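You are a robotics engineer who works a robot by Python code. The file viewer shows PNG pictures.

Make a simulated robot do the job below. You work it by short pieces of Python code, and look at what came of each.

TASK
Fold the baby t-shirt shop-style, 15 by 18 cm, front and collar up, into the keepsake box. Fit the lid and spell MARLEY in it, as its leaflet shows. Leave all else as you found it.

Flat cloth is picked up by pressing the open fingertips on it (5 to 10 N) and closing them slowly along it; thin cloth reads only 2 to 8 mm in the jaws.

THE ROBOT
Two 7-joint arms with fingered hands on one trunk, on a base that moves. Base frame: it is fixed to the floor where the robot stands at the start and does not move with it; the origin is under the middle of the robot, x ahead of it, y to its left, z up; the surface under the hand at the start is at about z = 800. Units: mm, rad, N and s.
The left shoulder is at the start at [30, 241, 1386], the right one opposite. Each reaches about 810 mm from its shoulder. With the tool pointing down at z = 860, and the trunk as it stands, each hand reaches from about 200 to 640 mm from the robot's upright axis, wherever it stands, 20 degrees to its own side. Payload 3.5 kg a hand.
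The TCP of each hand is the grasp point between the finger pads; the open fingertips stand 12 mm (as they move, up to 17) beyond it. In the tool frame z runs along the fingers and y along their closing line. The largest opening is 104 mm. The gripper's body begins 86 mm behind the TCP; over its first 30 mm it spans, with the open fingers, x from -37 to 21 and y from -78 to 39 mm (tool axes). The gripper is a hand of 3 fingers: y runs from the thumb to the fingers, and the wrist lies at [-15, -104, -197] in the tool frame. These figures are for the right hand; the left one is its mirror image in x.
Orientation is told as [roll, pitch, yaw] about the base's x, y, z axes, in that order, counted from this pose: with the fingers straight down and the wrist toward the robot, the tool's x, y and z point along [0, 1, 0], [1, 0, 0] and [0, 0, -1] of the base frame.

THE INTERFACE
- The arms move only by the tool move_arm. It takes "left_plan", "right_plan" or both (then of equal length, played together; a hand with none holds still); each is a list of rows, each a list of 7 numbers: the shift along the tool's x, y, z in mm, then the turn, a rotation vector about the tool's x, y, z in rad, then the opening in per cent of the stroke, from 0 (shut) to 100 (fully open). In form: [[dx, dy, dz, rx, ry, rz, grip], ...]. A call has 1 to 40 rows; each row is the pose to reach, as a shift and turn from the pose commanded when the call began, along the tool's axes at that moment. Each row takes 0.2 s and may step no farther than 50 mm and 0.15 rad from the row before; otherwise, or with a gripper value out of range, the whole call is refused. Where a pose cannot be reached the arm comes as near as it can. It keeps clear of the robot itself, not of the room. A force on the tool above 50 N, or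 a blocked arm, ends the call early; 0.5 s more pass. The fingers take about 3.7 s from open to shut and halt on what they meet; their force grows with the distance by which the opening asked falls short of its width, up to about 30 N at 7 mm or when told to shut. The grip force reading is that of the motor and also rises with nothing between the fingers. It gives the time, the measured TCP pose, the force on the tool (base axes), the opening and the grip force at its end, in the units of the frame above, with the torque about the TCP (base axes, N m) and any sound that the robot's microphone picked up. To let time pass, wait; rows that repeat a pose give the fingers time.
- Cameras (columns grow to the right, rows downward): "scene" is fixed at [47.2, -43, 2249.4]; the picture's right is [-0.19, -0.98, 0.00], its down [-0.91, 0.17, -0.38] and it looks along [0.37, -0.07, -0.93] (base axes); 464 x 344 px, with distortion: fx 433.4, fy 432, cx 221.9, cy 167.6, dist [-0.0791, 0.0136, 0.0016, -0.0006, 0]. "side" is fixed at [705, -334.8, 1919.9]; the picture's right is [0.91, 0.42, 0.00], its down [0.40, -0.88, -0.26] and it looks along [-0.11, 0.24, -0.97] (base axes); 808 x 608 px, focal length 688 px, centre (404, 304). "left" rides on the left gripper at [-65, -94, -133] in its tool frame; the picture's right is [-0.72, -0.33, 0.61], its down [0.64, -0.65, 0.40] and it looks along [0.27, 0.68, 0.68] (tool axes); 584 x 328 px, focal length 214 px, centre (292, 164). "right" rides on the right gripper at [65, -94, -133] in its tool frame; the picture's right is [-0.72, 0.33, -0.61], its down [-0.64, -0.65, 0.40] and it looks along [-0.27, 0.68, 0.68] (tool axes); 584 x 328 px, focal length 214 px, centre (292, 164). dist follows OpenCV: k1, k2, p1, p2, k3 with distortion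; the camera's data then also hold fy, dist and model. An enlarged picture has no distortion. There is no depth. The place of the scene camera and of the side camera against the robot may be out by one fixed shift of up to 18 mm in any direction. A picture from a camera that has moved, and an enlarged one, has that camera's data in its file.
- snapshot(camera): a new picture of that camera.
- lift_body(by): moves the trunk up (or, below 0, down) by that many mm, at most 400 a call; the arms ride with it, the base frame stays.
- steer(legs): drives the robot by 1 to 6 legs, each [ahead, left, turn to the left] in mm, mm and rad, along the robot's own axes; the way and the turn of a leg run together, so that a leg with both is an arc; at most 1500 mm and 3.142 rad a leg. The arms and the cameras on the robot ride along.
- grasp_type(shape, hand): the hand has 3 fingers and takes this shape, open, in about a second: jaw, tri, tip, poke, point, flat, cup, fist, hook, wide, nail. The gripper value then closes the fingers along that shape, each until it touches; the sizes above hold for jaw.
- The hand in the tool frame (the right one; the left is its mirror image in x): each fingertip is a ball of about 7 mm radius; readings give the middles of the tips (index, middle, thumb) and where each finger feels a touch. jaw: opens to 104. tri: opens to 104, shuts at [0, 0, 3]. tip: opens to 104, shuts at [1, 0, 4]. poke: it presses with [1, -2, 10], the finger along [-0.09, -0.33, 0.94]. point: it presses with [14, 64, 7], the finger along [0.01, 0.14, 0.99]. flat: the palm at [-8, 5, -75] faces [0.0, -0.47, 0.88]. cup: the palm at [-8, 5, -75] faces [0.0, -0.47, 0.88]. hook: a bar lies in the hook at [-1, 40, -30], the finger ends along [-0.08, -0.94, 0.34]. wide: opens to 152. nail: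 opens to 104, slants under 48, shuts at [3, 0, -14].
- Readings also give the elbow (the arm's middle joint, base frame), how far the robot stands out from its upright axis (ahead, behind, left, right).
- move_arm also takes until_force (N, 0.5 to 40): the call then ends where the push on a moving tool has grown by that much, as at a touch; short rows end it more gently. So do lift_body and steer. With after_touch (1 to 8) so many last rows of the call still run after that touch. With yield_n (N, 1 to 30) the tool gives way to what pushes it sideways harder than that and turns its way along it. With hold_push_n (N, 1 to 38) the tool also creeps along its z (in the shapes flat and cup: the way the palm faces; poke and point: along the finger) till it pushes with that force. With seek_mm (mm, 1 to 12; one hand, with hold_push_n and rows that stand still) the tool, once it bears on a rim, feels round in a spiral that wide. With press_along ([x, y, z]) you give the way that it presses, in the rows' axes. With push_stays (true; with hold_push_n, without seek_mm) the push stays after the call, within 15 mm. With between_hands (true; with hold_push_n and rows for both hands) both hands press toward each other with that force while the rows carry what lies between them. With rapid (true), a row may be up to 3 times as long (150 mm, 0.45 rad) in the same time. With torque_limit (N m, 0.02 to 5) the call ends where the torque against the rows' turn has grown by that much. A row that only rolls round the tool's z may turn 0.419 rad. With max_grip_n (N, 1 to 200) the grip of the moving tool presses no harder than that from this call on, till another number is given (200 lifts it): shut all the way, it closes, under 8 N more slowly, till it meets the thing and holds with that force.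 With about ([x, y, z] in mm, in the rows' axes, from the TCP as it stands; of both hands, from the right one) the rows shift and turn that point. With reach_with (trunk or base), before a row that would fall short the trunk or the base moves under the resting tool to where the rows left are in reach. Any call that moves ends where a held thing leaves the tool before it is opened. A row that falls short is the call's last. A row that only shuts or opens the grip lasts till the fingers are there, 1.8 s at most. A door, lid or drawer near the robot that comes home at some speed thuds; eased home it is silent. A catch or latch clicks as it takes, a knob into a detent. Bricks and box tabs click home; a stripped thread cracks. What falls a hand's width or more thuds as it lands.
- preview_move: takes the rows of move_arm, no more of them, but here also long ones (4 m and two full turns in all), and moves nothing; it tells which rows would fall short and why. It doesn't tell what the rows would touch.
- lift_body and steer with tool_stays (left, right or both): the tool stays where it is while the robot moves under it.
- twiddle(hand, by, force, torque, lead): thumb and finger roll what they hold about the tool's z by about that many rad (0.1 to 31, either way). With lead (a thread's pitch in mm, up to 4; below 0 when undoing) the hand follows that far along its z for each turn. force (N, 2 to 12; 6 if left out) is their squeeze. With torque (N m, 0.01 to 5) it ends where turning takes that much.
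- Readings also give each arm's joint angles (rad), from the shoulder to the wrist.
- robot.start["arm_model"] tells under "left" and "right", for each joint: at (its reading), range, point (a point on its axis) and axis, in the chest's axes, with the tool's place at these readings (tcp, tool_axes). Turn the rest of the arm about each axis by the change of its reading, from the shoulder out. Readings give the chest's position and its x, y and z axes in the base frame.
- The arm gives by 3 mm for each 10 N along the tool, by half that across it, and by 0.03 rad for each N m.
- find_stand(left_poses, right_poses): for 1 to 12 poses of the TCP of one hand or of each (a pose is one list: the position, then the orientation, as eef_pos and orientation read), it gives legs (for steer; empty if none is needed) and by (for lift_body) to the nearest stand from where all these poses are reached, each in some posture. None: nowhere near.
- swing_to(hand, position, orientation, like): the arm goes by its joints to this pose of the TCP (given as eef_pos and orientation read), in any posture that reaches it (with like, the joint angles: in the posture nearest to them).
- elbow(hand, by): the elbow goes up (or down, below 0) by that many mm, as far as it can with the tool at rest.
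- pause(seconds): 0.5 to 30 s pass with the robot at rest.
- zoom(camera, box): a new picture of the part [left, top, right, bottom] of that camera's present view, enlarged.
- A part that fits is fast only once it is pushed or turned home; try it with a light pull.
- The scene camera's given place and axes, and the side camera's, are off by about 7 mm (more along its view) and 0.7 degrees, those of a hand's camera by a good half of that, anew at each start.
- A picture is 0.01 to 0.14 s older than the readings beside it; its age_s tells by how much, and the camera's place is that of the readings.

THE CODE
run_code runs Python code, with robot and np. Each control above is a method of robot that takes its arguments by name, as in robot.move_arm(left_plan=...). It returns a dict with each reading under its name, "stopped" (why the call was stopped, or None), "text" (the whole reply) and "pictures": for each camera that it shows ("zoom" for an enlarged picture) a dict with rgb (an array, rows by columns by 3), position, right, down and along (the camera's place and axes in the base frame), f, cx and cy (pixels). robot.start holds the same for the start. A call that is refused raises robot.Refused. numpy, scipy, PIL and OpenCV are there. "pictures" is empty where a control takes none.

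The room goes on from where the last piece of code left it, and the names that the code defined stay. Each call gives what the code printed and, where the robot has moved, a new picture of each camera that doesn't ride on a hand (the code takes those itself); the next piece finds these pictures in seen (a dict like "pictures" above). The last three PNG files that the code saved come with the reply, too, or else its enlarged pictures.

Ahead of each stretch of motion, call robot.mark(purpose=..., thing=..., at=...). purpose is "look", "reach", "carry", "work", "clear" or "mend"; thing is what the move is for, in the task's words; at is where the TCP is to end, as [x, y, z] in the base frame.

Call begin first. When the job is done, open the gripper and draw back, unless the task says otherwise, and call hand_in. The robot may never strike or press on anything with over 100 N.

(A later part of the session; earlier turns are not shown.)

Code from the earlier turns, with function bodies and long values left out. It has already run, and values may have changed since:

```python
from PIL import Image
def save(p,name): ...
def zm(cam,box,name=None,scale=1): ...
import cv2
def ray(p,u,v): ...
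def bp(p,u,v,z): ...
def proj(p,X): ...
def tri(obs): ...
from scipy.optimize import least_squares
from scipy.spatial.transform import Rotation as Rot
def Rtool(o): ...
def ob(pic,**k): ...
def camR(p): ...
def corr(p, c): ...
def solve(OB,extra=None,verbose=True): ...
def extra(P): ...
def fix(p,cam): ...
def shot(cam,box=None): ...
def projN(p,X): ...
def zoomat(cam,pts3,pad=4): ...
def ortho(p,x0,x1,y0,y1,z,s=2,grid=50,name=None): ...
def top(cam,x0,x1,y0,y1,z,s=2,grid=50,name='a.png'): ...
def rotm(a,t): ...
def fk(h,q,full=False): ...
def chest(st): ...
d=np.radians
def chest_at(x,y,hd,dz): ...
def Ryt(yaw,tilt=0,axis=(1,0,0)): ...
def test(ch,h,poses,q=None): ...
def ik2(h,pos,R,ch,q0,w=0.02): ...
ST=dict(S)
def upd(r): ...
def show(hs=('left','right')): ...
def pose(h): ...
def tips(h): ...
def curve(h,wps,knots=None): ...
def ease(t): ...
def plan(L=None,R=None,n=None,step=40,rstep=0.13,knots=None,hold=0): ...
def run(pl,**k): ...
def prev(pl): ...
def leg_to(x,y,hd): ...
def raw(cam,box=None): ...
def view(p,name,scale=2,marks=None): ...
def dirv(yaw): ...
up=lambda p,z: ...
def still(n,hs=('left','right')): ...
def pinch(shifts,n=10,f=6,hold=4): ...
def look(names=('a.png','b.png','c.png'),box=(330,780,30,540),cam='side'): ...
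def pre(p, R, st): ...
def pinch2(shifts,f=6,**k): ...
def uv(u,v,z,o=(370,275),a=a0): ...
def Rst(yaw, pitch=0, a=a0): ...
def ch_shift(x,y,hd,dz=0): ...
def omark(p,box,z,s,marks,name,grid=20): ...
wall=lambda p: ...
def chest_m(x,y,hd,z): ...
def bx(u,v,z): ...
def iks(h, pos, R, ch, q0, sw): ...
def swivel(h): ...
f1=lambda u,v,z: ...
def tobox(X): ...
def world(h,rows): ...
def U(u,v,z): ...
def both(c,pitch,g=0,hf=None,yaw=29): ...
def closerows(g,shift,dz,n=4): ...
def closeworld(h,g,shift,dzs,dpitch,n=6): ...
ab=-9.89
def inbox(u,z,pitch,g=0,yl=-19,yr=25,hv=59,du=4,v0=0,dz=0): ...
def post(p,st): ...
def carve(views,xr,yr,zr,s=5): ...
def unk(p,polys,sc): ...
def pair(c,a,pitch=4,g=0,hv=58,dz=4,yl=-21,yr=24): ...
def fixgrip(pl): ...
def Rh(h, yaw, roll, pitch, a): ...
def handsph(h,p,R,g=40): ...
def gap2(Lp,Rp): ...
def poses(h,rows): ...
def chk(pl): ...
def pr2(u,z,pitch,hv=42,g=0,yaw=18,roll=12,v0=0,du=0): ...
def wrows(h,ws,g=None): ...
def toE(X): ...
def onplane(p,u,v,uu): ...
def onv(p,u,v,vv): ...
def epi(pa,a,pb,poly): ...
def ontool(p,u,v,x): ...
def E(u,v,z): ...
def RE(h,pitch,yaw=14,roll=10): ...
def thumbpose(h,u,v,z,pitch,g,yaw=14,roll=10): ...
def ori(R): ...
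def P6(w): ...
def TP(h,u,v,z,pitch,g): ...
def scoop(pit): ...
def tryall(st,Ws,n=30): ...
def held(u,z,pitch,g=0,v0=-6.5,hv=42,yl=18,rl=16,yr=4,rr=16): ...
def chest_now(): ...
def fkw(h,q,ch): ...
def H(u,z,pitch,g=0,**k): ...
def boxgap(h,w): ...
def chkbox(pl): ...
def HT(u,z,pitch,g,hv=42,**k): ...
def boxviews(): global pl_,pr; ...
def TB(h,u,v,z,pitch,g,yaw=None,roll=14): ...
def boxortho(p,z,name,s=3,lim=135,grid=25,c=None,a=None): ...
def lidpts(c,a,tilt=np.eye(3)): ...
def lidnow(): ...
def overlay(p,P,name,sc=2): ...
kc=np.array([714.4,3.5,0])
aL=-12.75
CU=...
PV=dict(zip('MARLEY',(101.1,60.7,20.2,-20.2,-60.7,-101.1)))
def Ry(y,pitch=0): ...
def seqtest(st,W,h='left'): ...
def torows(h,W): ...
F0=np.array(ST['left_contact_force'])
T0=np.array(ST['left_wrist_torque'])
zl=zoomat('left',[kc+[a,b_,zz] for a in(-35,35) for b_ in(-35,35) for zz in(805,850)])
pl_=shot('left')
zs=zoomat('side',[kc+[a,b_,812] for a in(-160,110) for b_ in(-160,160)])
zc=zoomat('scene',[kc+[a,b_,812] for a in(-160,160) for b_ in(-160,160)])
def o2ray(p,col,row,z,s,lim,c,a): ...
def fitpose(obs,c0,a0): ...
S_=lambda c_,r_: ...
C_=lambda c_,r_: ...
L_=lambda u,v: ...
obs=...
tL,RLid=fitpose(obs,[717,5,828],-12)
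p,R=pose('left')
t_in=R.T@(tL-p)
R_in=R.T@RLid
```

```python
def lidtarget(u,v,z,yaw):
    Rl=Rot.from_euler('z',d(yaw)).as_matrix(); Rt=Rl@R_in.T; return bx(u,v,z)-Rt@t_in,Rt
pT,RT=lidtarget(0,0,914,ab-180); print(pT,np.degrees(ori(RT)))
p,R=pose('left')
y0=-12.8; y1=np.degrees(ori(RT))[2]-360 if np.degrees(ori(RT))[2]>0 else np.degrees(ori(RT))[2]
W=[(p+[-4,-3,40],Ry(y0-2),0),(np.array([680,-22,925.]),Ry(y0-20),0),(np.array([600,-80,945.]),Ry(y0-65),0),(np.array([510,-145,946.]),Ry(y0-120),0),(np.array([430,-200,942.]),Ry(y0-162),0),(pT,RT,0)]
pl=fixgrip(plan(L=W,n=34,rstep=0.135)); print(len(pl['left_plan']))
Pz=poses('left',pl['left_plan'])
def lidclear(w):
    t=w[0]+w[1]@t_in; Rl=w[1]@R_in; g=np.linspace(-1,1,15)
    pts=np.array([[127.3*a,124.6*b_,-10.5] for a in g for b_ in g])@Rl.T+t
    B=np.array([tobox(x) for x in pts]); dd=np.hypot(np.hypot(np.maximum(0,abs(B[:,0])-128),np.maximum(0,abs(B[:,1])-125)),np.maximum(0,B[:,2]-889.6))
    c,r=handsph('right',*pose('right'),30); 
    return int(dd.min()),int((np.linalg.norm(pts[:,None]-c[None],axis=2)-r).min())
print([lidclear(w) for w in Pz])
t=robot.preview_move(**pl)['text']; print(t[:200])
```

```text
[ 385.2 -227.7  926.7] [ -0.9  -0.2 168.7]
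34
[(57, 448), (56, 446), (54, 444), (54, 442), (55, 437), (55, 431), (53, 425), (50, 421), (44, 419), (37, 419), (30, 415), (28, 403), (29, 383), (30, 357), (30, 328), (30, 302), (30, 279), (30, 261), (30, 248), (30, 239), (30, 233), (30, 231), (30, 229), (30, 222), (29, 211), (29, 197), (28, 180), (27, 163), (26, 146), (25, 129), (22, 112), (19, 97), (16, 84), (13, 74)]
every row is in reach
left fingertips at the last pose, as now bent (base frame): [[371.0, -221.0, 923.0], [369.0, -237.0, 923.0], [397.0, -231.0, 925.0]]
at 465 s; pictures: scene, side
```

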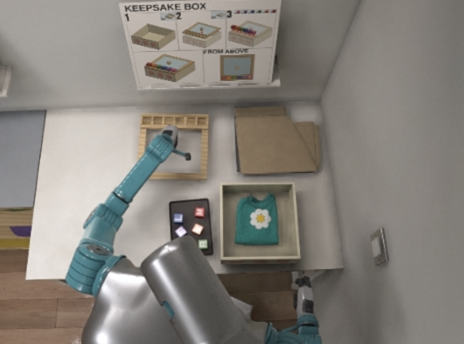

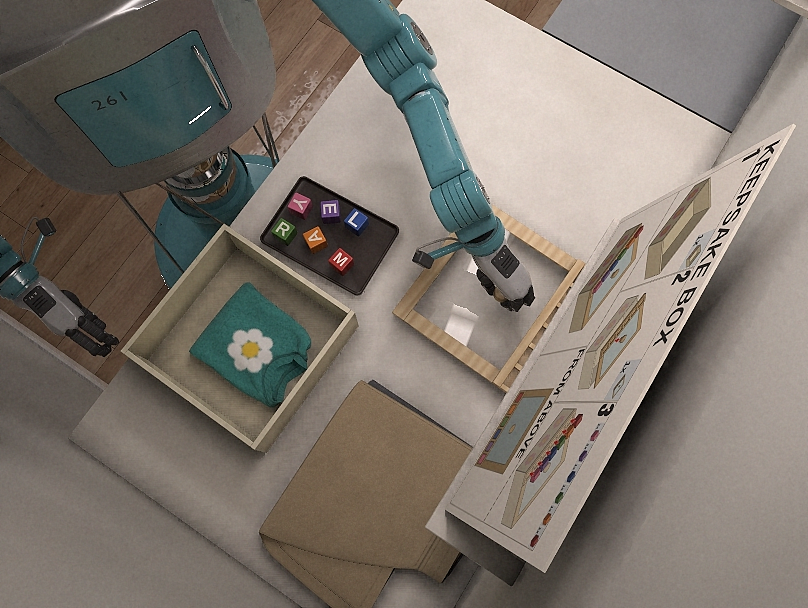

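```python
pT,RT=lidtarget(0,0,920,ab-180); W[-1]=(pT,RT,0)
pl=fixgrip(plan(L=W,n=34,rstep=0.135))
run(pl); show(); print([l for l in ST['text'].split('\n') if 'touch' in l or 'sound' in l])
def lidviews(z):
    global zs,zc,pl_,zz_
    zz_=z; P_=[bx(u,v,z) for u in(-140,140) for v in(-140,140)]
    zs=zoomat('side',P_); boxortho(zs,z,'a.png',s=3.5,lim=140,grid=0)
    zc=zoomat('scene',P_); boxortho(zc,z,'b.png',s=3.5,lim=140,grid=0)
    pl_=shot('left'); view(pl_,'c.png',2)
lidviews(920)
```

```text
t 472.1 stopped None base [65.2, 61.8, -0.602] chest [94.0, 41.4, 1234.6]
  left pos [384.9, -227.8, 932.1] ori [ -1.    0.  168.8] F [-0.8, -1.5, -2.3] gap 19.2 gf 29.9 
     tips [[-3.8, 14.6, 3.7], [11.7, 14.8, 1.6], [1.0, -11.4, 1.0]] elb [437.0, 10.0, 1142.0] q [1.34, -0.14, -1.27, 0.8, 1.71, -1.75, -1.78]
  right pos [147.8, -316.8, 792.9] ori [  8.1 -22.  -25. ] F [1.4, -0.4, -1.6] gap 29.8 gf 0.0 
     tips [[6.2, 22.9, 4.4], [-11.5, 22.5, 4.6], [-0.3, -24.3, 3.3]] elb [-265.0, -203.0, 1049.0] q [-0.77, 0.58, 0.01, 2.17, 0.28, -0.2, 0.27]
['left_touch: [[-4.0, 16.9, 0.0], [9.9, 11.9, 3.0], [1.9, -10.5, -1.1]]']
at 472 s; pictures: scene, side, a.png, b.png, c.png
```

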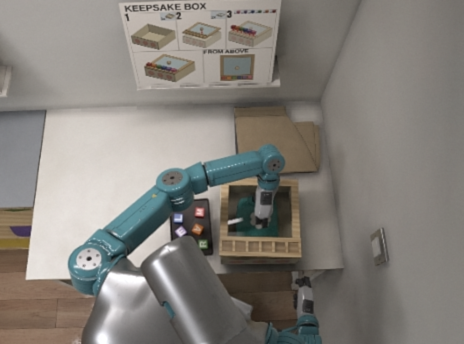

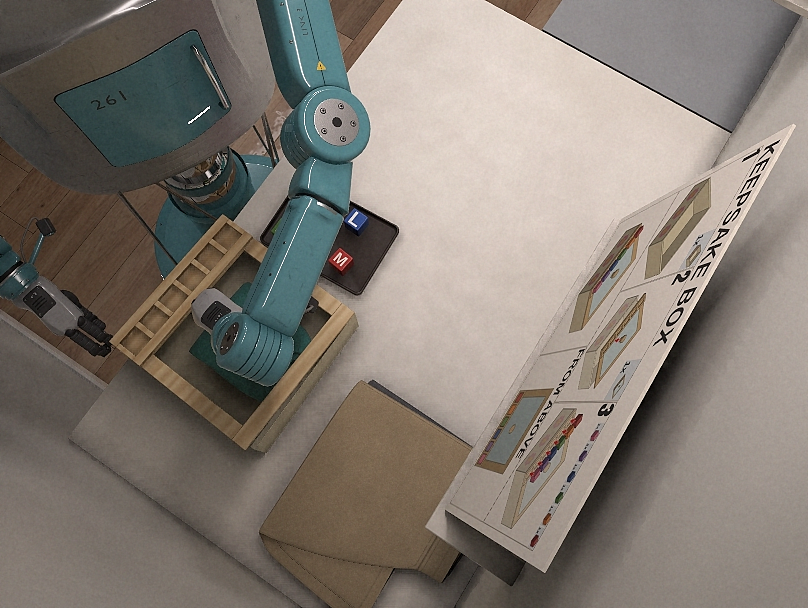

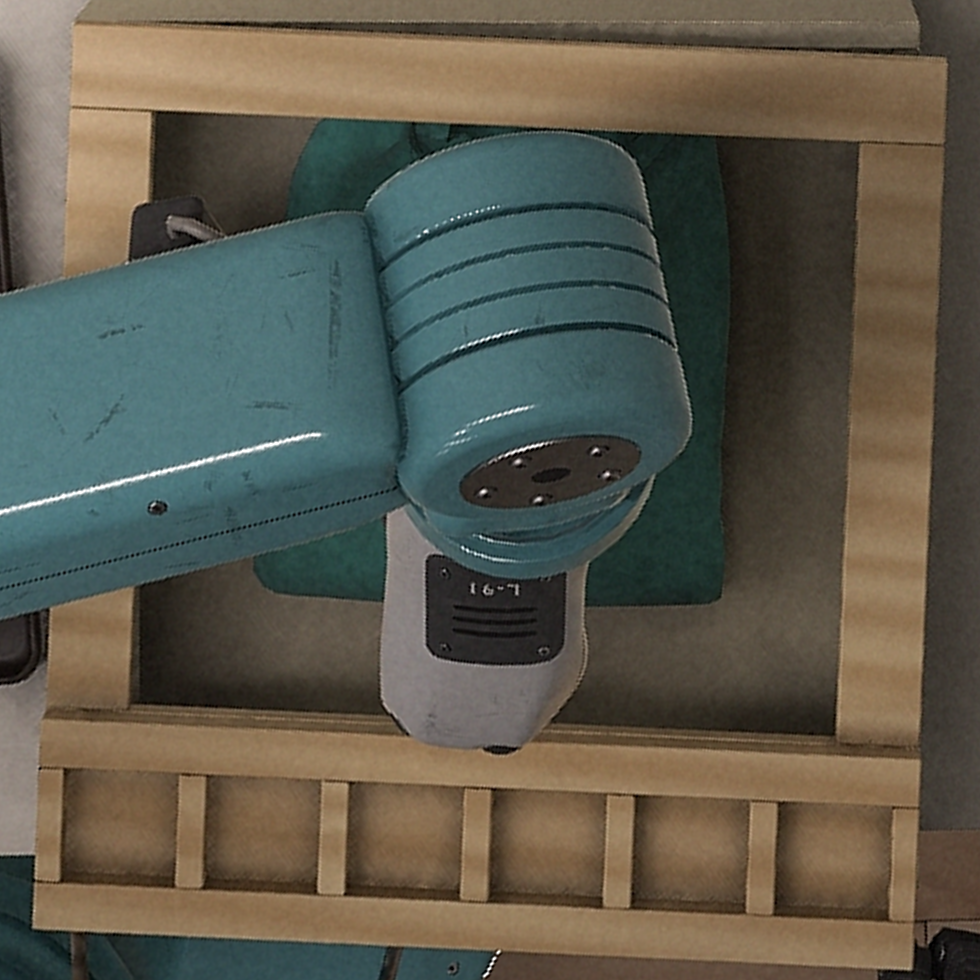

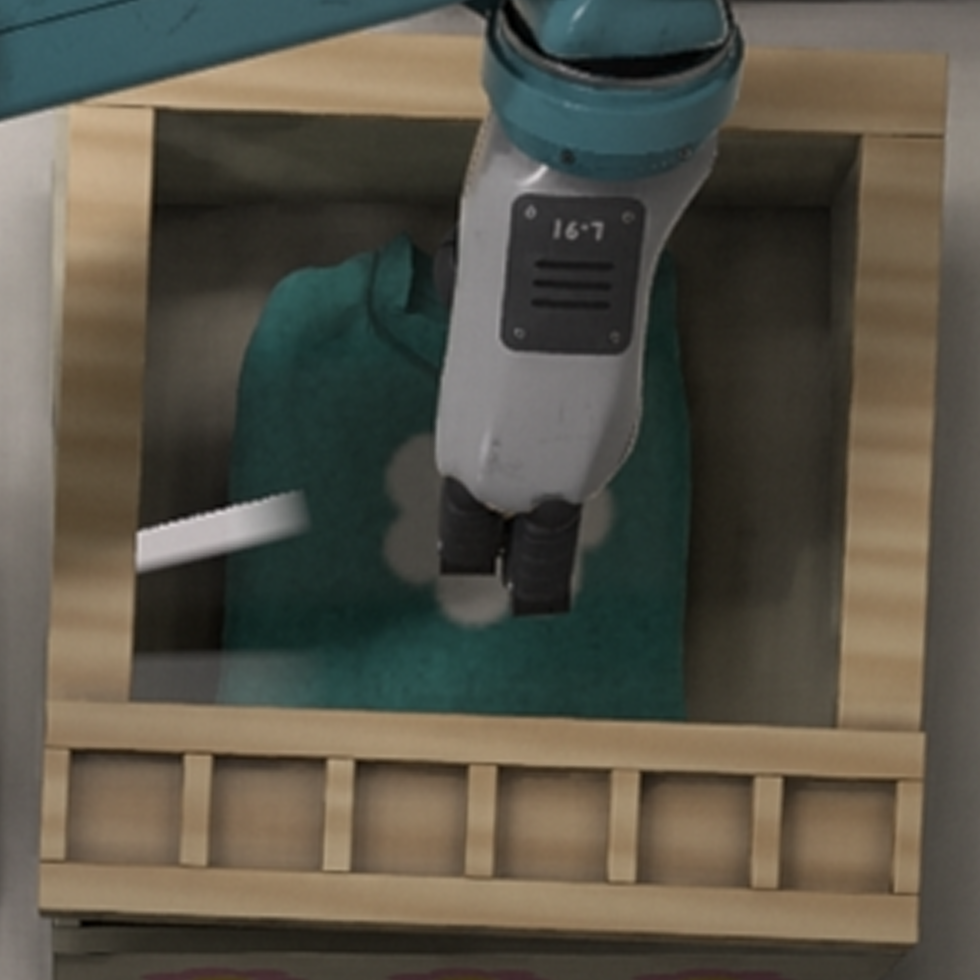

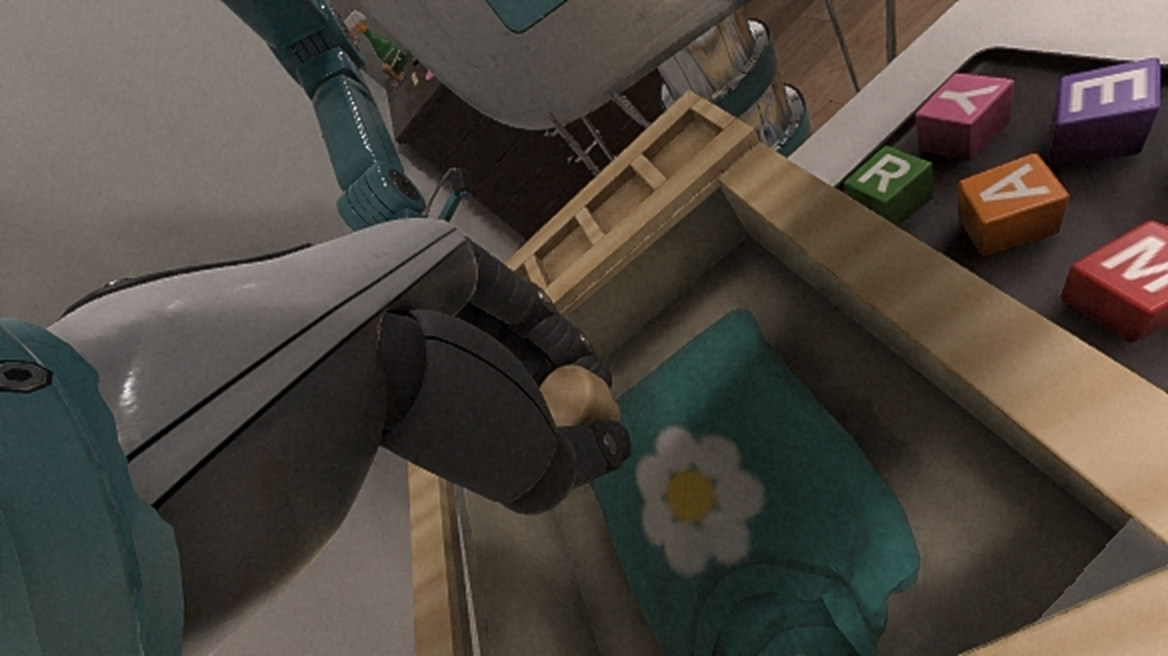

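```python
c0=bx(0,0,0)
S_=lambda c_,r_: o2ray(zs,c_,r_,zz_,3.5,140,c0,ab); C_=lambda c_,r_: o2ray(zc,c_,r_,zz_,3.5,140,c0,ab); L_=lambda u,v: ray(pl_,u/2,v/2)
obs=[((-127.3,-124.6,0),S_(73,24)),((-127.3,124.6,0),S_(947,57)),((-103.3,-101,0),S_(154,112)),((-103.3,101,0),S_(860,143)),((127.3,-124.6,9),S_(33,928)),((127.3,124.6,9),S_(912,968)),((81,-3.8,9),S_(465,788)),((113.3,3.8,9),S_(487,901)),
 ((-127.3,124.6,0),C_(946,56)),((-103.3,-101,0),C_(156,108)),((-103.3,101,0),C_(862,136)),((67.5,-124.6,9),C_(48,700)),((67.5,124.6,9),C_(925,733)),((127.3,-124.6,9),C_(39,907)),((127.3,124.6,9),C_(918,940)),
 ((127.3,-124.6,9),L_(689,93)),((67.5,-124.6,9),L_(753,127)),((67.5,-101,0),L_(721,180))]
tL,RLid=fitpose(obs,bx(0,0,920),ab+178); print(tobox(tL))
tL2,RLid2=fitpose(obs[:15],bx(0,0,920),ab+178); print(tobox(tL2))
p,R=pose('left'); t_in=R.T@(tL-p); R_in=R.T@RLid; print(t_in)
print([tobox(tL+RLid@np.array([su*127.3,sv*124.6,0])).round(1) for su,sv in((-1,1),(-1,-1),(1,-1),(1,1))])
```

```text
centre [ 381.  -231.9  921.5] yaw/pitch/roll [167.9   0.2   0.4] res [0.5 1.1 0.3 0.5 0.6 0.6 0.9 0.6 0.6 0.8 0.1 0.5 0.6 0.6 0.7 3.4 3.2 1.2]
[  0.9  -0.9 921.5]
centre [ 381.2 -231.7  921.7] yaw/pitch/roll [167.8   0.1   0.4] res [0.3 1.  0.2 0.5 0.5 0.3 0.8 0.3 0.5 0.7 0.1 0.9 0.6 0.3 0.6]
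[  1.   -0.7 921.7]
[ 5.   3.  10.5]
[array([ 123.2, -130.4,  922.8]), array([133. , 118.6, 921.1]), array([-121.4,  128.6,  920.2]), array([-131.2, -120.4,  921.8])]
at 472 s; pictures: none, as the robot has not moved
```

```python
tL,RLid=(tL+tL2)/2,RLid2; t_in=R.T@(tL-p); R_in=R.T@RLid
pT,RT=lidtarget(0,0,903.5,ab-180)
pl=fixgrip(plan(L=[(pT+[0,0,9],RT,0),(pT,RT,0)],n=5,hold=1)); run(pl); show(); print(pT)
lidviews(903.5)
for nm in('a.png','b.png'):
    im=np.array(Image.open(nm))
    for su in(-1,1):
        for sv in(-1,1):
            cv2.drawMarker(im,(int((140-sv*124.6)*3.5),int((140-su*127.3)*3.5)),(255,0,0),0,15,1)
            cv2.drawMarker(im,(int((140-sv*101)*3.5),int((140-103.3)*3.5)),(0,0,255),0,15,1)
    Image.fromarray(im).save(nm)
```

```text
t 473.4 stopped None base [65.2, 61.9, -0.602] chest [94.1, 41.3, 1233.4]
  left pos [383.6, -226.9, 914.4] ori [ -1.5  -0.1 171. ] F [-0.9, -1.4, -2.6] gap 19.2 gf 29.6 
     tips [[-3.8, 14.6, 3.7], [11.7, 14.8, 1.6], [1.0, -11.4, 1.0]] elb [442.0, 11.0, 1146.0] q [1.37, -0.13, -1.44, 0.79, 1.87, -1.64, -1.78]
  right pos [147.8, -316.8, 792.9] ori [  8.1 -22.  -25. ] F [1.4, 0.1, -1.6] gap 29.8 gf 0.2 
     tips [[6.2, 22.9, 4.4], [-11.5, 22.5, 4.6], [-0.3, -24.3, 3.3]] elb [-266.0, -203.0, 1048.0] q [-0.77, 0.58, 0.01, 2.18, 0.28, -0.2, 0.27]
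[ 383.9 -226.8  914.1]
at 473 s; pictures: scene, side, c.png, a.png, b.png
```

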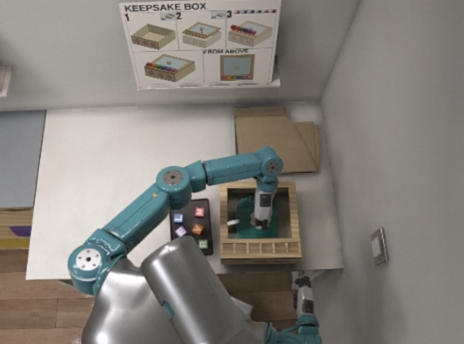

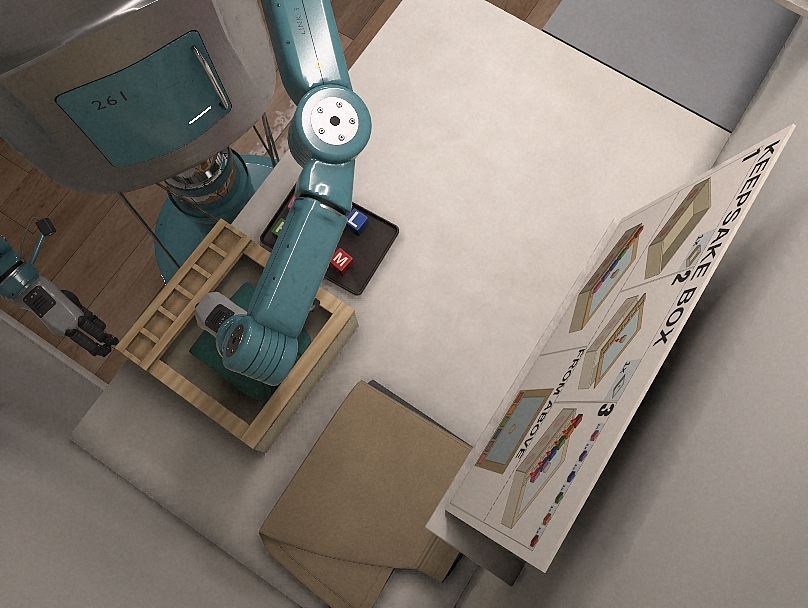

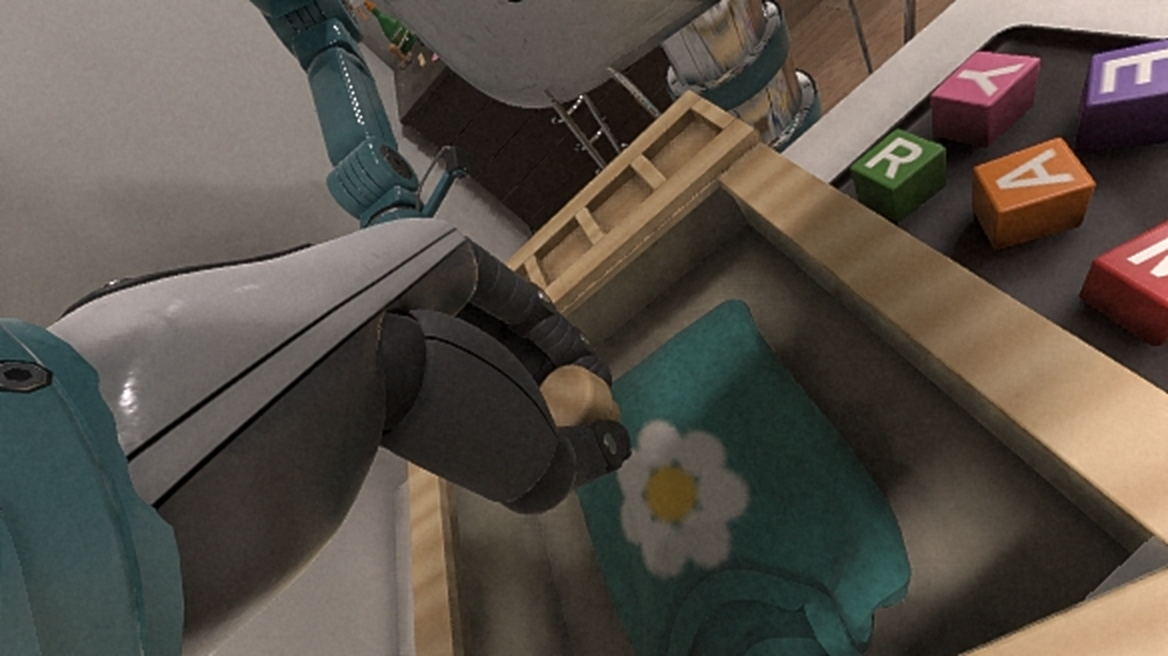

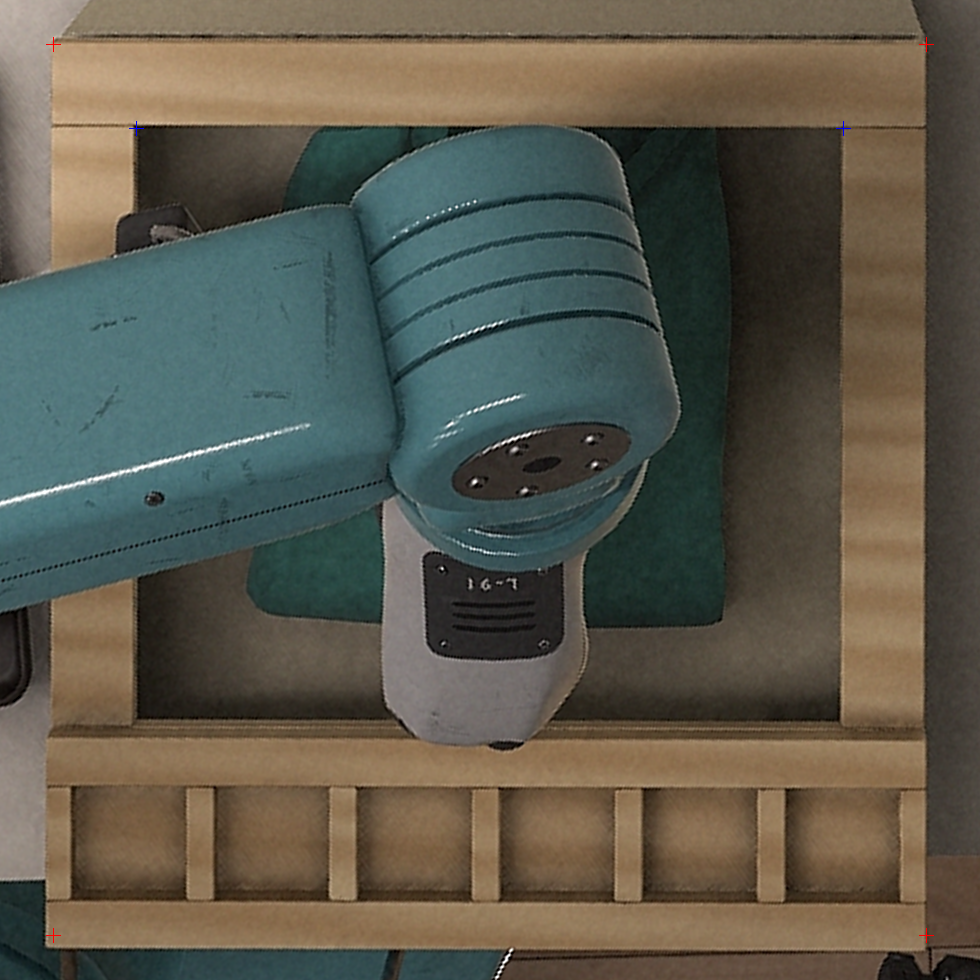

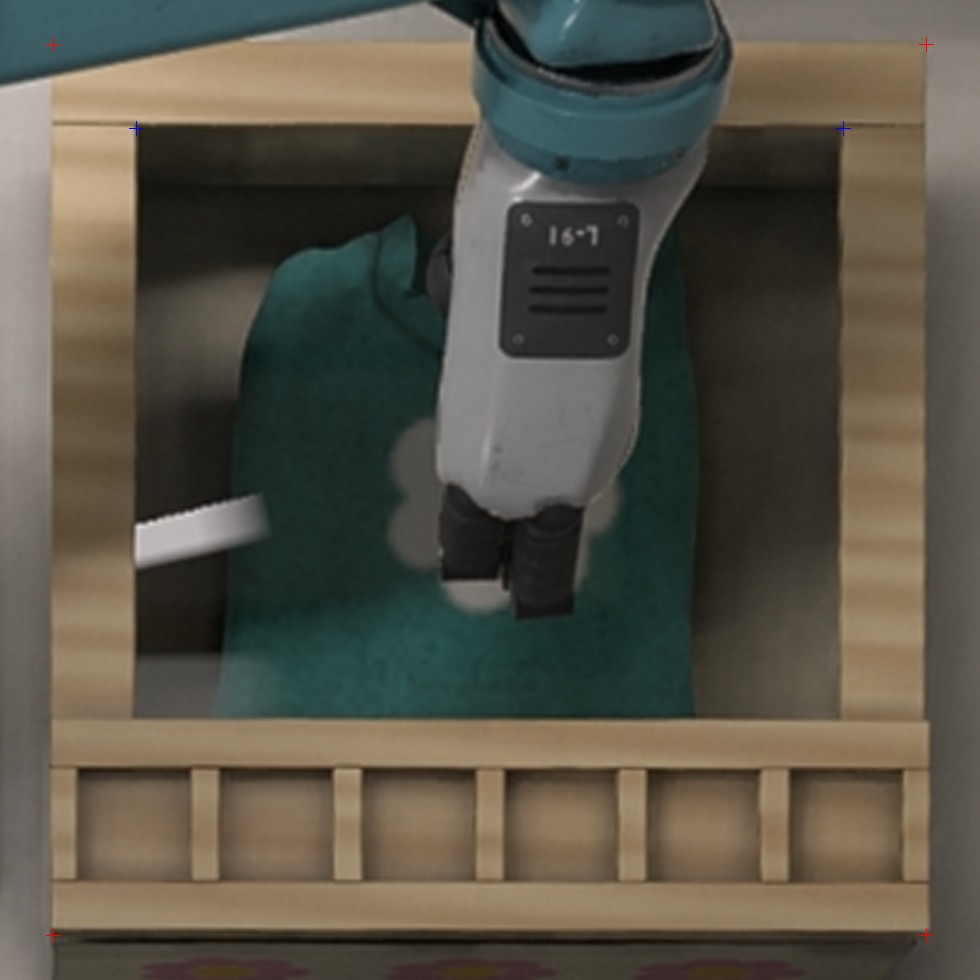

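```python
robot.mark(purpose='work',thing='lid: press it home on the keepsake box',at=[383.6,-226.9,906])
pa=pose('left')[0].copy()
r=run({'left_plan':wrows('left',[[-0.3,0,-z_] for z_ in(2,4,6,8,10,12,14)])},until_force=8); show(); print(pose('left')[0]-pa,[l for l in r['text'].split('\n') if 'sound' in l or 'click' in l])
```

```text
t 475.4 stopped stopped in row 7 (left hand): the force on the tool changed by as much as was asked; the commanded pose now lies on the row's line, as far along as the tool got base [65.2, 61.9, -0.602] chest [94.3, 41.1, 1232.7]
  left pos [383.2, -227.3, 906.3] ori [ -1.6  -0.2 171. ] F [-1.3, -1.1, -1.7] gap 19.2 gf 29.7 
     tips [[-4.2, 15.4, 2.6], [11.7, 14.8, 1.6], [1.0, -11.4, 1.0]] elb [441.0, 9.0, 1148.0] q [1.39, -0.14, -1.51, 0.76, 1.92, -1.61, -1.8]
  right pos [147.9, -316.9, 793.0] ori [  8.1 -22.  -25. ] F [1.3, -0.3, -1.7] gap 29.8 gf 0.1 
     tips [[6.2, 22.9, 4.4], [-11.5, 22.5, 4.6], [-0.3, -24.3, 3.3]] elb [-266.0, -203.0, 1048.0] q [-0.77, 0.58, 0.01, 2.18, 0.28, -0.21, 0.27]
[-0.4 -0.4 -8.1] []
at 475 s; pictures: scene, side
```

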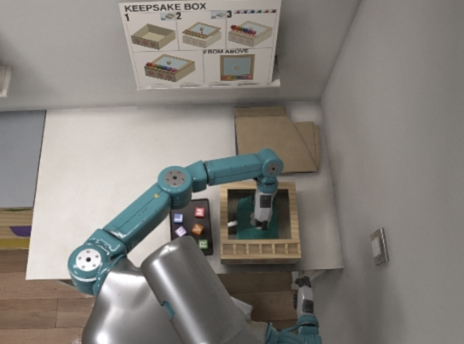

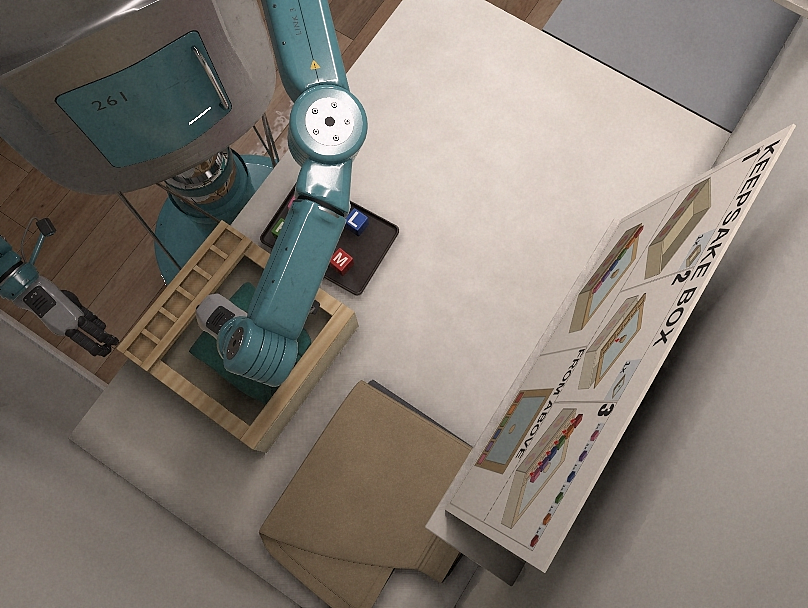

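```python
pr=shot('right'); view(pr,'a.png',2)
z1=zoomat('scene',[bx(-128,v,zz) for v in(-130,130) for zz in(860,910)]); view(z1,'b.png',2)
z2=zoomat('side',[bx(128,v,zz) for v in(-130,130) for zz in(860,910)]); view(z2,'c.png',1)
```

```text
at 475 s; pictures: a.png, b.png, c.png
```

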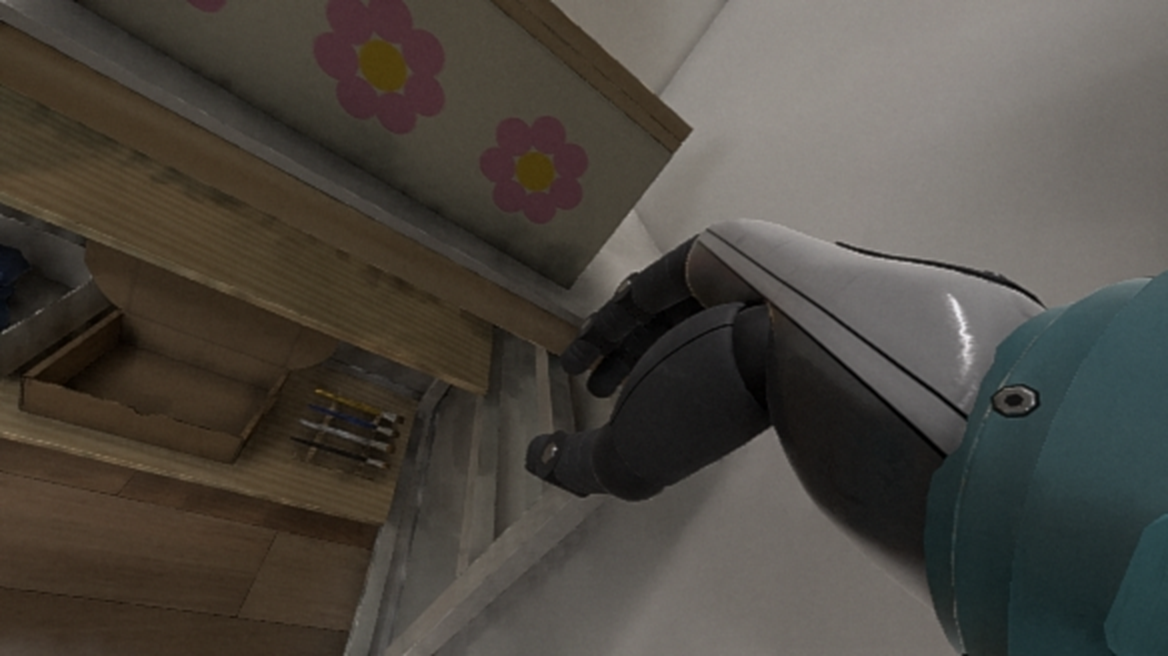

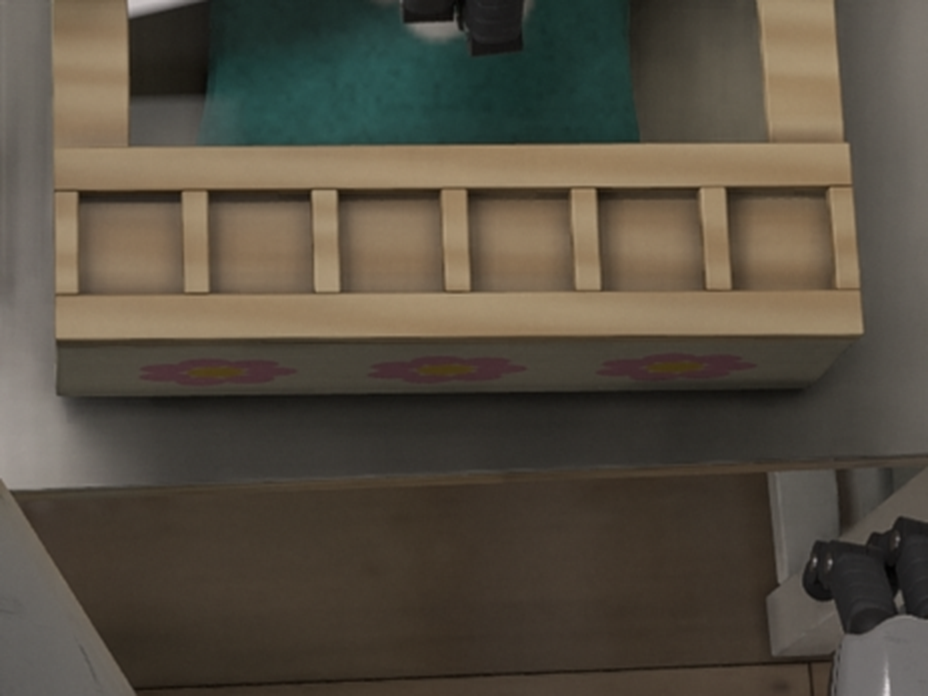

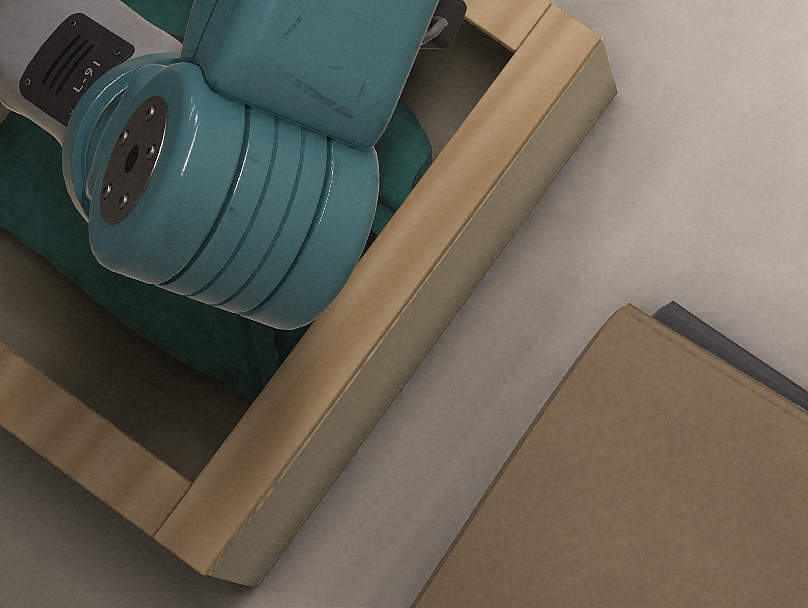

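```python
r=run(still(5,('left',)),hold_push_n=15); show(); print(pose('left')[0]-pa,[l for l in r['text'].split('\n') if 'sound' in l or 'click' in l or 'touch' in l])
z1=shot('right',[230,0,370,95]); view(z1,'a.png',2)
```

```text
t 476.6 stopped None base [65.2, 61.9, -0.602] chest [93.7, 41.6, 1232.8]
  left pos [383.1, -227.3, 906.2] ori [ -1.6  -0.1 171. ] F [-3.0, -0.3, 11.0] gap 19.8 gf 30.1 
     tips [[-4.2, 15.4, 2.6], [11.6, 14.7, 2.2], [1.0, -11.4, 1.0]] elb [440.0, 8.0, 1148.0] q [1.39, -0.14, -1.51, 0.76, 1.92, -1.61, -1.81]
  right pos [147.5, -316.6, 792.8] ori [  8.1 -22.  -25. ] F [1.3, -0.4, -1.6] gap 29.8 gf 0.1 
     tips [[6.2, 22.9, 4.4], [-11.5, 22.5, 4.6], [-0.3, -24.3, 3.3]] elb [-266.0, -203.0, 1048.0] q [-0.77, 0.58, 0.01, 2.18, 0.28, -0.21, 0.27]
[-0.5 -0.4 -8.2] ['left_touch: [[-5.1, 16.1, 1.5], [10.1, 11.9, 2.3], [0.0, -11.5, 0.2]]']
at 477 s; pictures: scene, side, a.png
```

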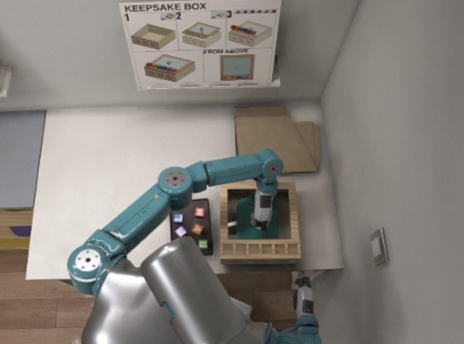

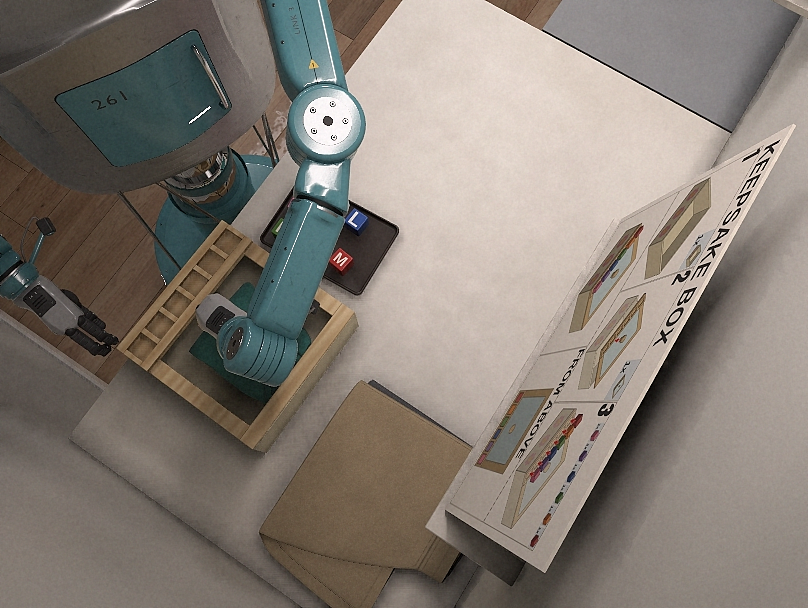

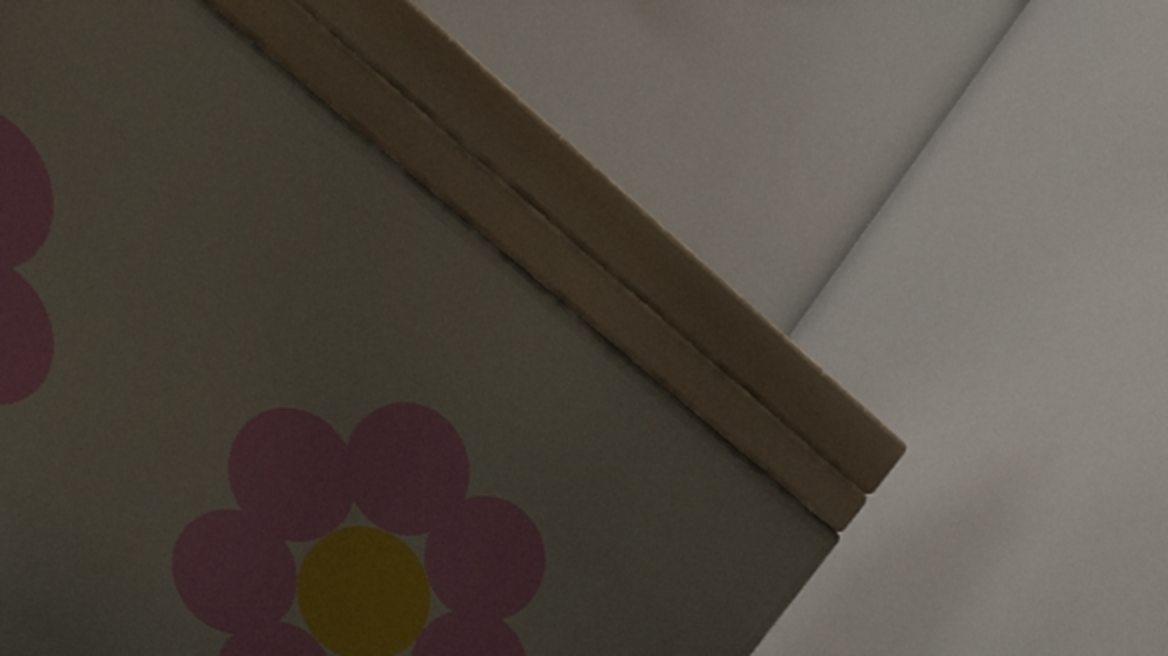

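```python
robot.mark(purpose='clear',thing='lid: let go of the knob',at=[383,-227,1026])
run({'left_plan':[[0,0,-3,0,0,0,0],[0,0,-3.5,0,0,0,26],[0,0,-4,0,0,0,36],[0,0,-4,0,0,0,46],[0,0,-4,0,0,0,46]]}); show()
RELR={'Y':0,'A':90,'M':0,'R':0,'L':0,'E':0}
for st,cz in(((51,167,-20),1350),((60,160,-25),1350),((45,150,-18),1370),((60,175,-22),1330)):
    ch=chest_m(st[0],st[1],d(st[2]),cz); print(st,cz,'edge',-toE(np.array([st[0],st[1],0]))[0])
    for k in 'YAMRLE':
        x,y,a=CU[k]; out=[]
        for p_,yw in(((x,y,829),a+RELR[k]),(bx(-97.3,PV[k],955),ab+RELR[k])):
            q,er,w_,Ps=iks('right',np.array(p_,float),Ry(yw),ch,np.array([0.5,0.4,-0.7,1.5,0.5,-1.1,0.6-d(yw)]),50)
            out.append('e%.0f r%.0f q4 %.1f q5 %.1f q6 %.1f q7 %.1f wall %.0f ez %.0f'%(er,np.linalg.norm(Ps[5]-Ps[1]),q[3],q[4],q[5],q[6],wall(Ps[3]),Ps[3][2]))
        print('  ',k,' | '.join(out))
```

```text
t 480.4 stopped None base [65.2, 61.8, -0.602] chest [94.3, 41.5, 1232.8]
  left pos [383.9, -227.5, 907.4] ori [ -1.3  -0.5 171. ] F [1.3, -1.0, 7.1] gap 61.5 gf 0.0 
     tips [[-6.6, 38.1, 4.3], [10.7, 32.4, 4.3], [1.4, -44.5, 2.8]] elb [441.0, 9.0, 1148.0] q [1.39, -0.13, -1.5, 0.76, 1.92, -1.61, -1.81]
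  right pos [147.9, -316.6, 792.9] ori [  8.1 -22.  -25. ] F [1.4, -0.3, -1.5] gap 29.8 gf 0.0 
     tips [[6.2, 22.9, 4.4], [-11.5, 22.5, 4.6], [-0.3, -24.3, 3.3]] elb [-266.0, -203.0, 1048.0] q [-0.77, 0.58, 0.01, 2.18, 0.28, -0.21, 0.27]
(51, 167, -20) 1350 edge 232.0
   Y e0 r409 q4 1.8 q5 -0.1 q6 -1.1 q7 1.2 wall 251 ez 1093 | e0 r347 q4 2.1 q5 0.7 q6 -1.1 q7 -0.1 wall 207 ez 1116
   A e0 r453 q4 1.6 q5 -0.1 q6 -1.4 q7 1.6 wall 292 ez 1094 | e0 r396 q4 1.8 q5 1.4 q6 -1.5 q7 -1.2 wall 184 ez 1123
   M e0 r552 q4 0.8 q5 1.4 q6 -1.1 q7 -1.4 wall 305 ez 1132 | e0 r278 q4 2.3 q5 0.1 q6 -1.3 q7 0.8 wall 187 ez 1118
   R e0 r479 q4 1.4 q5 1.2 q6 -1.2 q7 -1.3 wall 248 ez 1099 | e0 r291 q4 2.3 q5 0.4 q6 -1.2 q7 0.4 wall 201 ez 1116
   L e0 r545 q4 0.9 q5 1.3 q6 -1.0 q7 -1.3 wall 329 ez 1127 | e0 r306 q4 2.2 q5 0.5 q6 -1.2 q7 0.3 wall 207 ez 1115
   E e0 r451 q4 1.6 q5 0.4 q6 -0.8 q7 0.3 wall 266 ez 1094 | e0 r325 q4 2.2 q5 0.6 q6 -1.1 q7 0.1 wall 209 ez 1115
(60, 160, -25) 1350 edge 222.0
   Y e0 r416 q4 1.7 q5 -0.1 q6 -1.1 q7 1.1 wall 253 ez 1092 | e0 r351 q4 2.0 q5 0.7 q6 -1.1 q7 -0.0 wall 198 ez 1116
   A e0 r461 q4 1.5 q5 -0.1 q6 -1.4 q7 1.6 wall 295 ez 1096 | e0 r404 q4 1.8 q5 1.4 q6 -1.5 q7 -1.2 wall 181 ez 1125
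   M e0 r561 q4 0.7 q5 1.4 q6 -1.1 q7 -1.5 wall 314 ez 1140 | e0 r286 q4 2.3 q5 0.1 q6 -1.3 q7 0.8 wall 184 ez 1116
   R e0 r487 q4 1.4 q5 1.3 q6 -1.2 q7 -1.3 wall 250 ez 1101 | e0 r298 q4 2.3 q5 0.3 q6 -1.2 q7 0.5 wall 193 ez 1115
   L e0 r554 q4 0.8 q5 1.4 q6 -1.0 q7 -1.3 wall 338 ez 1134 | e0 r311 q4 2.2 q5 0.5 q6 -1.2 q7 0.3 wall 198 ez 1115
   E e0 r459 q4 1.5 q5 0.4 q6 -0.8 q7 0.3 wall 269 ez 1095 | e0 r329 q4 2.1 q5 0.6 q6 -1.1 q7 0.1 wall 200 ez 1115
(45, 150, -18) 1370 edge 235.0
   Y e0 r429 q4 1.7 q5 -0.1 q6 -1.1 q7 1.2 wall 250 ez 1109 | e0 r349 q4 2.1 q5 0.7 q6 -1.1 q7 -0.0 wall 198 ez 1131
   A e0 r472 q4 1.5 q5 -0.1 q6 -1.4 q7 1.7 wall 293 ez 1112 | e0 r400 q4 1.8 q5 1.3 q6 -1.5 q7 -1.2 wall 174 ez 1137
   M e0 r563 q4 0.7 q5 1.4 q6 -1.0 q7 -1.5 wall 309 ez 1152 | e0 r292 q4 2.3 q5 0.0 q6 -1.3 q7 0.9 wall 172 ez 1135
   R e0 r491 q4 1.3 q5 1.2 q6 -1.1 q7 -1.3 wall 243 ez 1116 | e0 r300 q4 2.3 q5 0.3 q6 -1.1 q7 0.5 wall 185 ez 1134
   L e0 r559 q4 0.8 q5 1.4 q6 -1.0 q7 -1.4 wall 335 ez 1148 | e0 r312 q4 2.2 q5 0.4 q6 -1.1 q7 0.3 wall 194 ez 1132
   E e0 r468 q4 1.5 q5 0.4 q6 -0.7 q7 0.3 wall 264 ez 1111 | e0 r328 q4 2.1 q5 0.5 q6 -1.1 q7 0.1 wall 198 ez 1131
(60, 175, -22) 1330 edge 224.0
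   Y e0 r389 q4 1.9 q5 -0.1 q6 -1.1 q7 1.1 wall 249 ez 1076 | e0 r340 q4 2.1 q5 0.8 q6 -1.2 q7 -0.1 wall 210 ez 1100
   A e0 r434 q4 1.7 q5 -0.1 q6 -1.5 q7 1.6 wall 287 ez 1077 | e0 r387 q4 1.9 q5 1.4 q6 -1.6 q7 -1.2 wall 186 ez 1108
   M e0 r538 q4 1.0 q5 1.4 q6 -1.1 q7 -1.3 wall 296 ez 1111 | e0 r262 q4 2.4 q5 0.2 q6 -1.4 q7 0.8 wall 193 ez 1100
   R e0 r463 q4 1.5 q5 1.2 q6 -1.2 q7 -1.3 wall 246 ez 1082 | e0 r279 q4 2.3 q5 0.4 q6 -1.2 q7 0.4 wall 207 ez 1098
   L e0 r530 q4 1.1 q5 1.3 q6 -1.1 q7 -1.2 wall 319 ez 1106 | e0 r295 q4 2.3 q5 0.5 q6 -1.2 q7 0.2 wall 212 ez 1098
   E e0 r433 q4 1.7 q5 0.4 q6 -0.8 q7 0.3 wall 263 ez 1077 | e0 r316 q4 2.2 q5 0.7 q6 -1.2 q7 0.1 wall 213 ez 1098
at 480 s; pictures: scene, side
```

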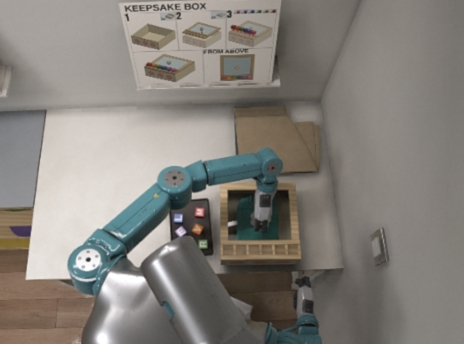

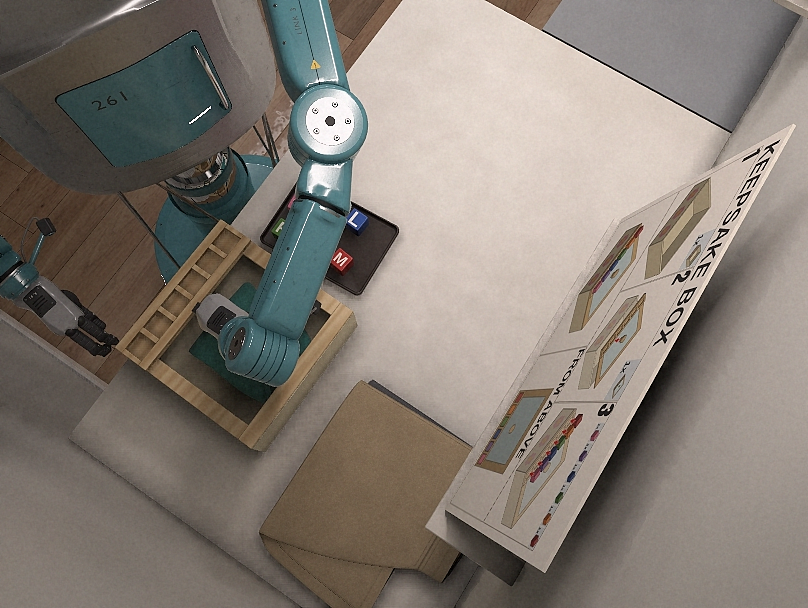

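```python
r=upd(robot.lift_body(by=122)); show()
lidviews(896)
for nm in('a.png','b.png'):
    im=np.array(Image.open(nm))
    for su in(-1,1):
        for sv in(-1,1):
            cv2.drawMarker(im,(int((140-sv*124.6)*3.5),int((140-su*127.3)*3.5)),(255,0,0),0,15,1)
            cv2.drawMarker(im,(int((140-sv*101)*3.5),int((140-103.3)*3.5)),(0,0,255),0,15,1)
    Image.fromarray(im).save(nm)
pr=shot('right'); view(pr,'c.png',2)
```

```text
t 483.6 stopped None base [65.2, 61.8, -0.602] chest [74.7, 54.9, 1354.8]
  left pos [383.9, -227.4, 1025.4] ori [ -1.2  -0.1 170.9] F [-0.8, -1.6, 0.1] gap 47.5 gf 0.0 
     tips [[-5.9, 31.1, 3.5], [10.6, 31.5, 3.5], [0.7, -31.0, 2.5]] elb [373.0, -10.0, 1265.0] q [1.22, -0.35, -0.83, 0.38, 1.2, -1.82, -2.02]
  right pos [148.0, -316.8, 914.2] ori [  8.1 -22.  -25. ] F [1.1, -0.5, -2.0] gap 29.8 gf 0.0 
     tips [[6.2, 22.9, 4.4], [-11.5, 22.5, 4.6], [-0.3, -24.3, 3.3]] elb [-271.0, -203.0, 1157.0] q [-0.74, 0.59, -0.02, 2.15, 0.3, -0.26, 0.27]
at 484 s; pictures: scene, side, a.png, b.png, c.png
```

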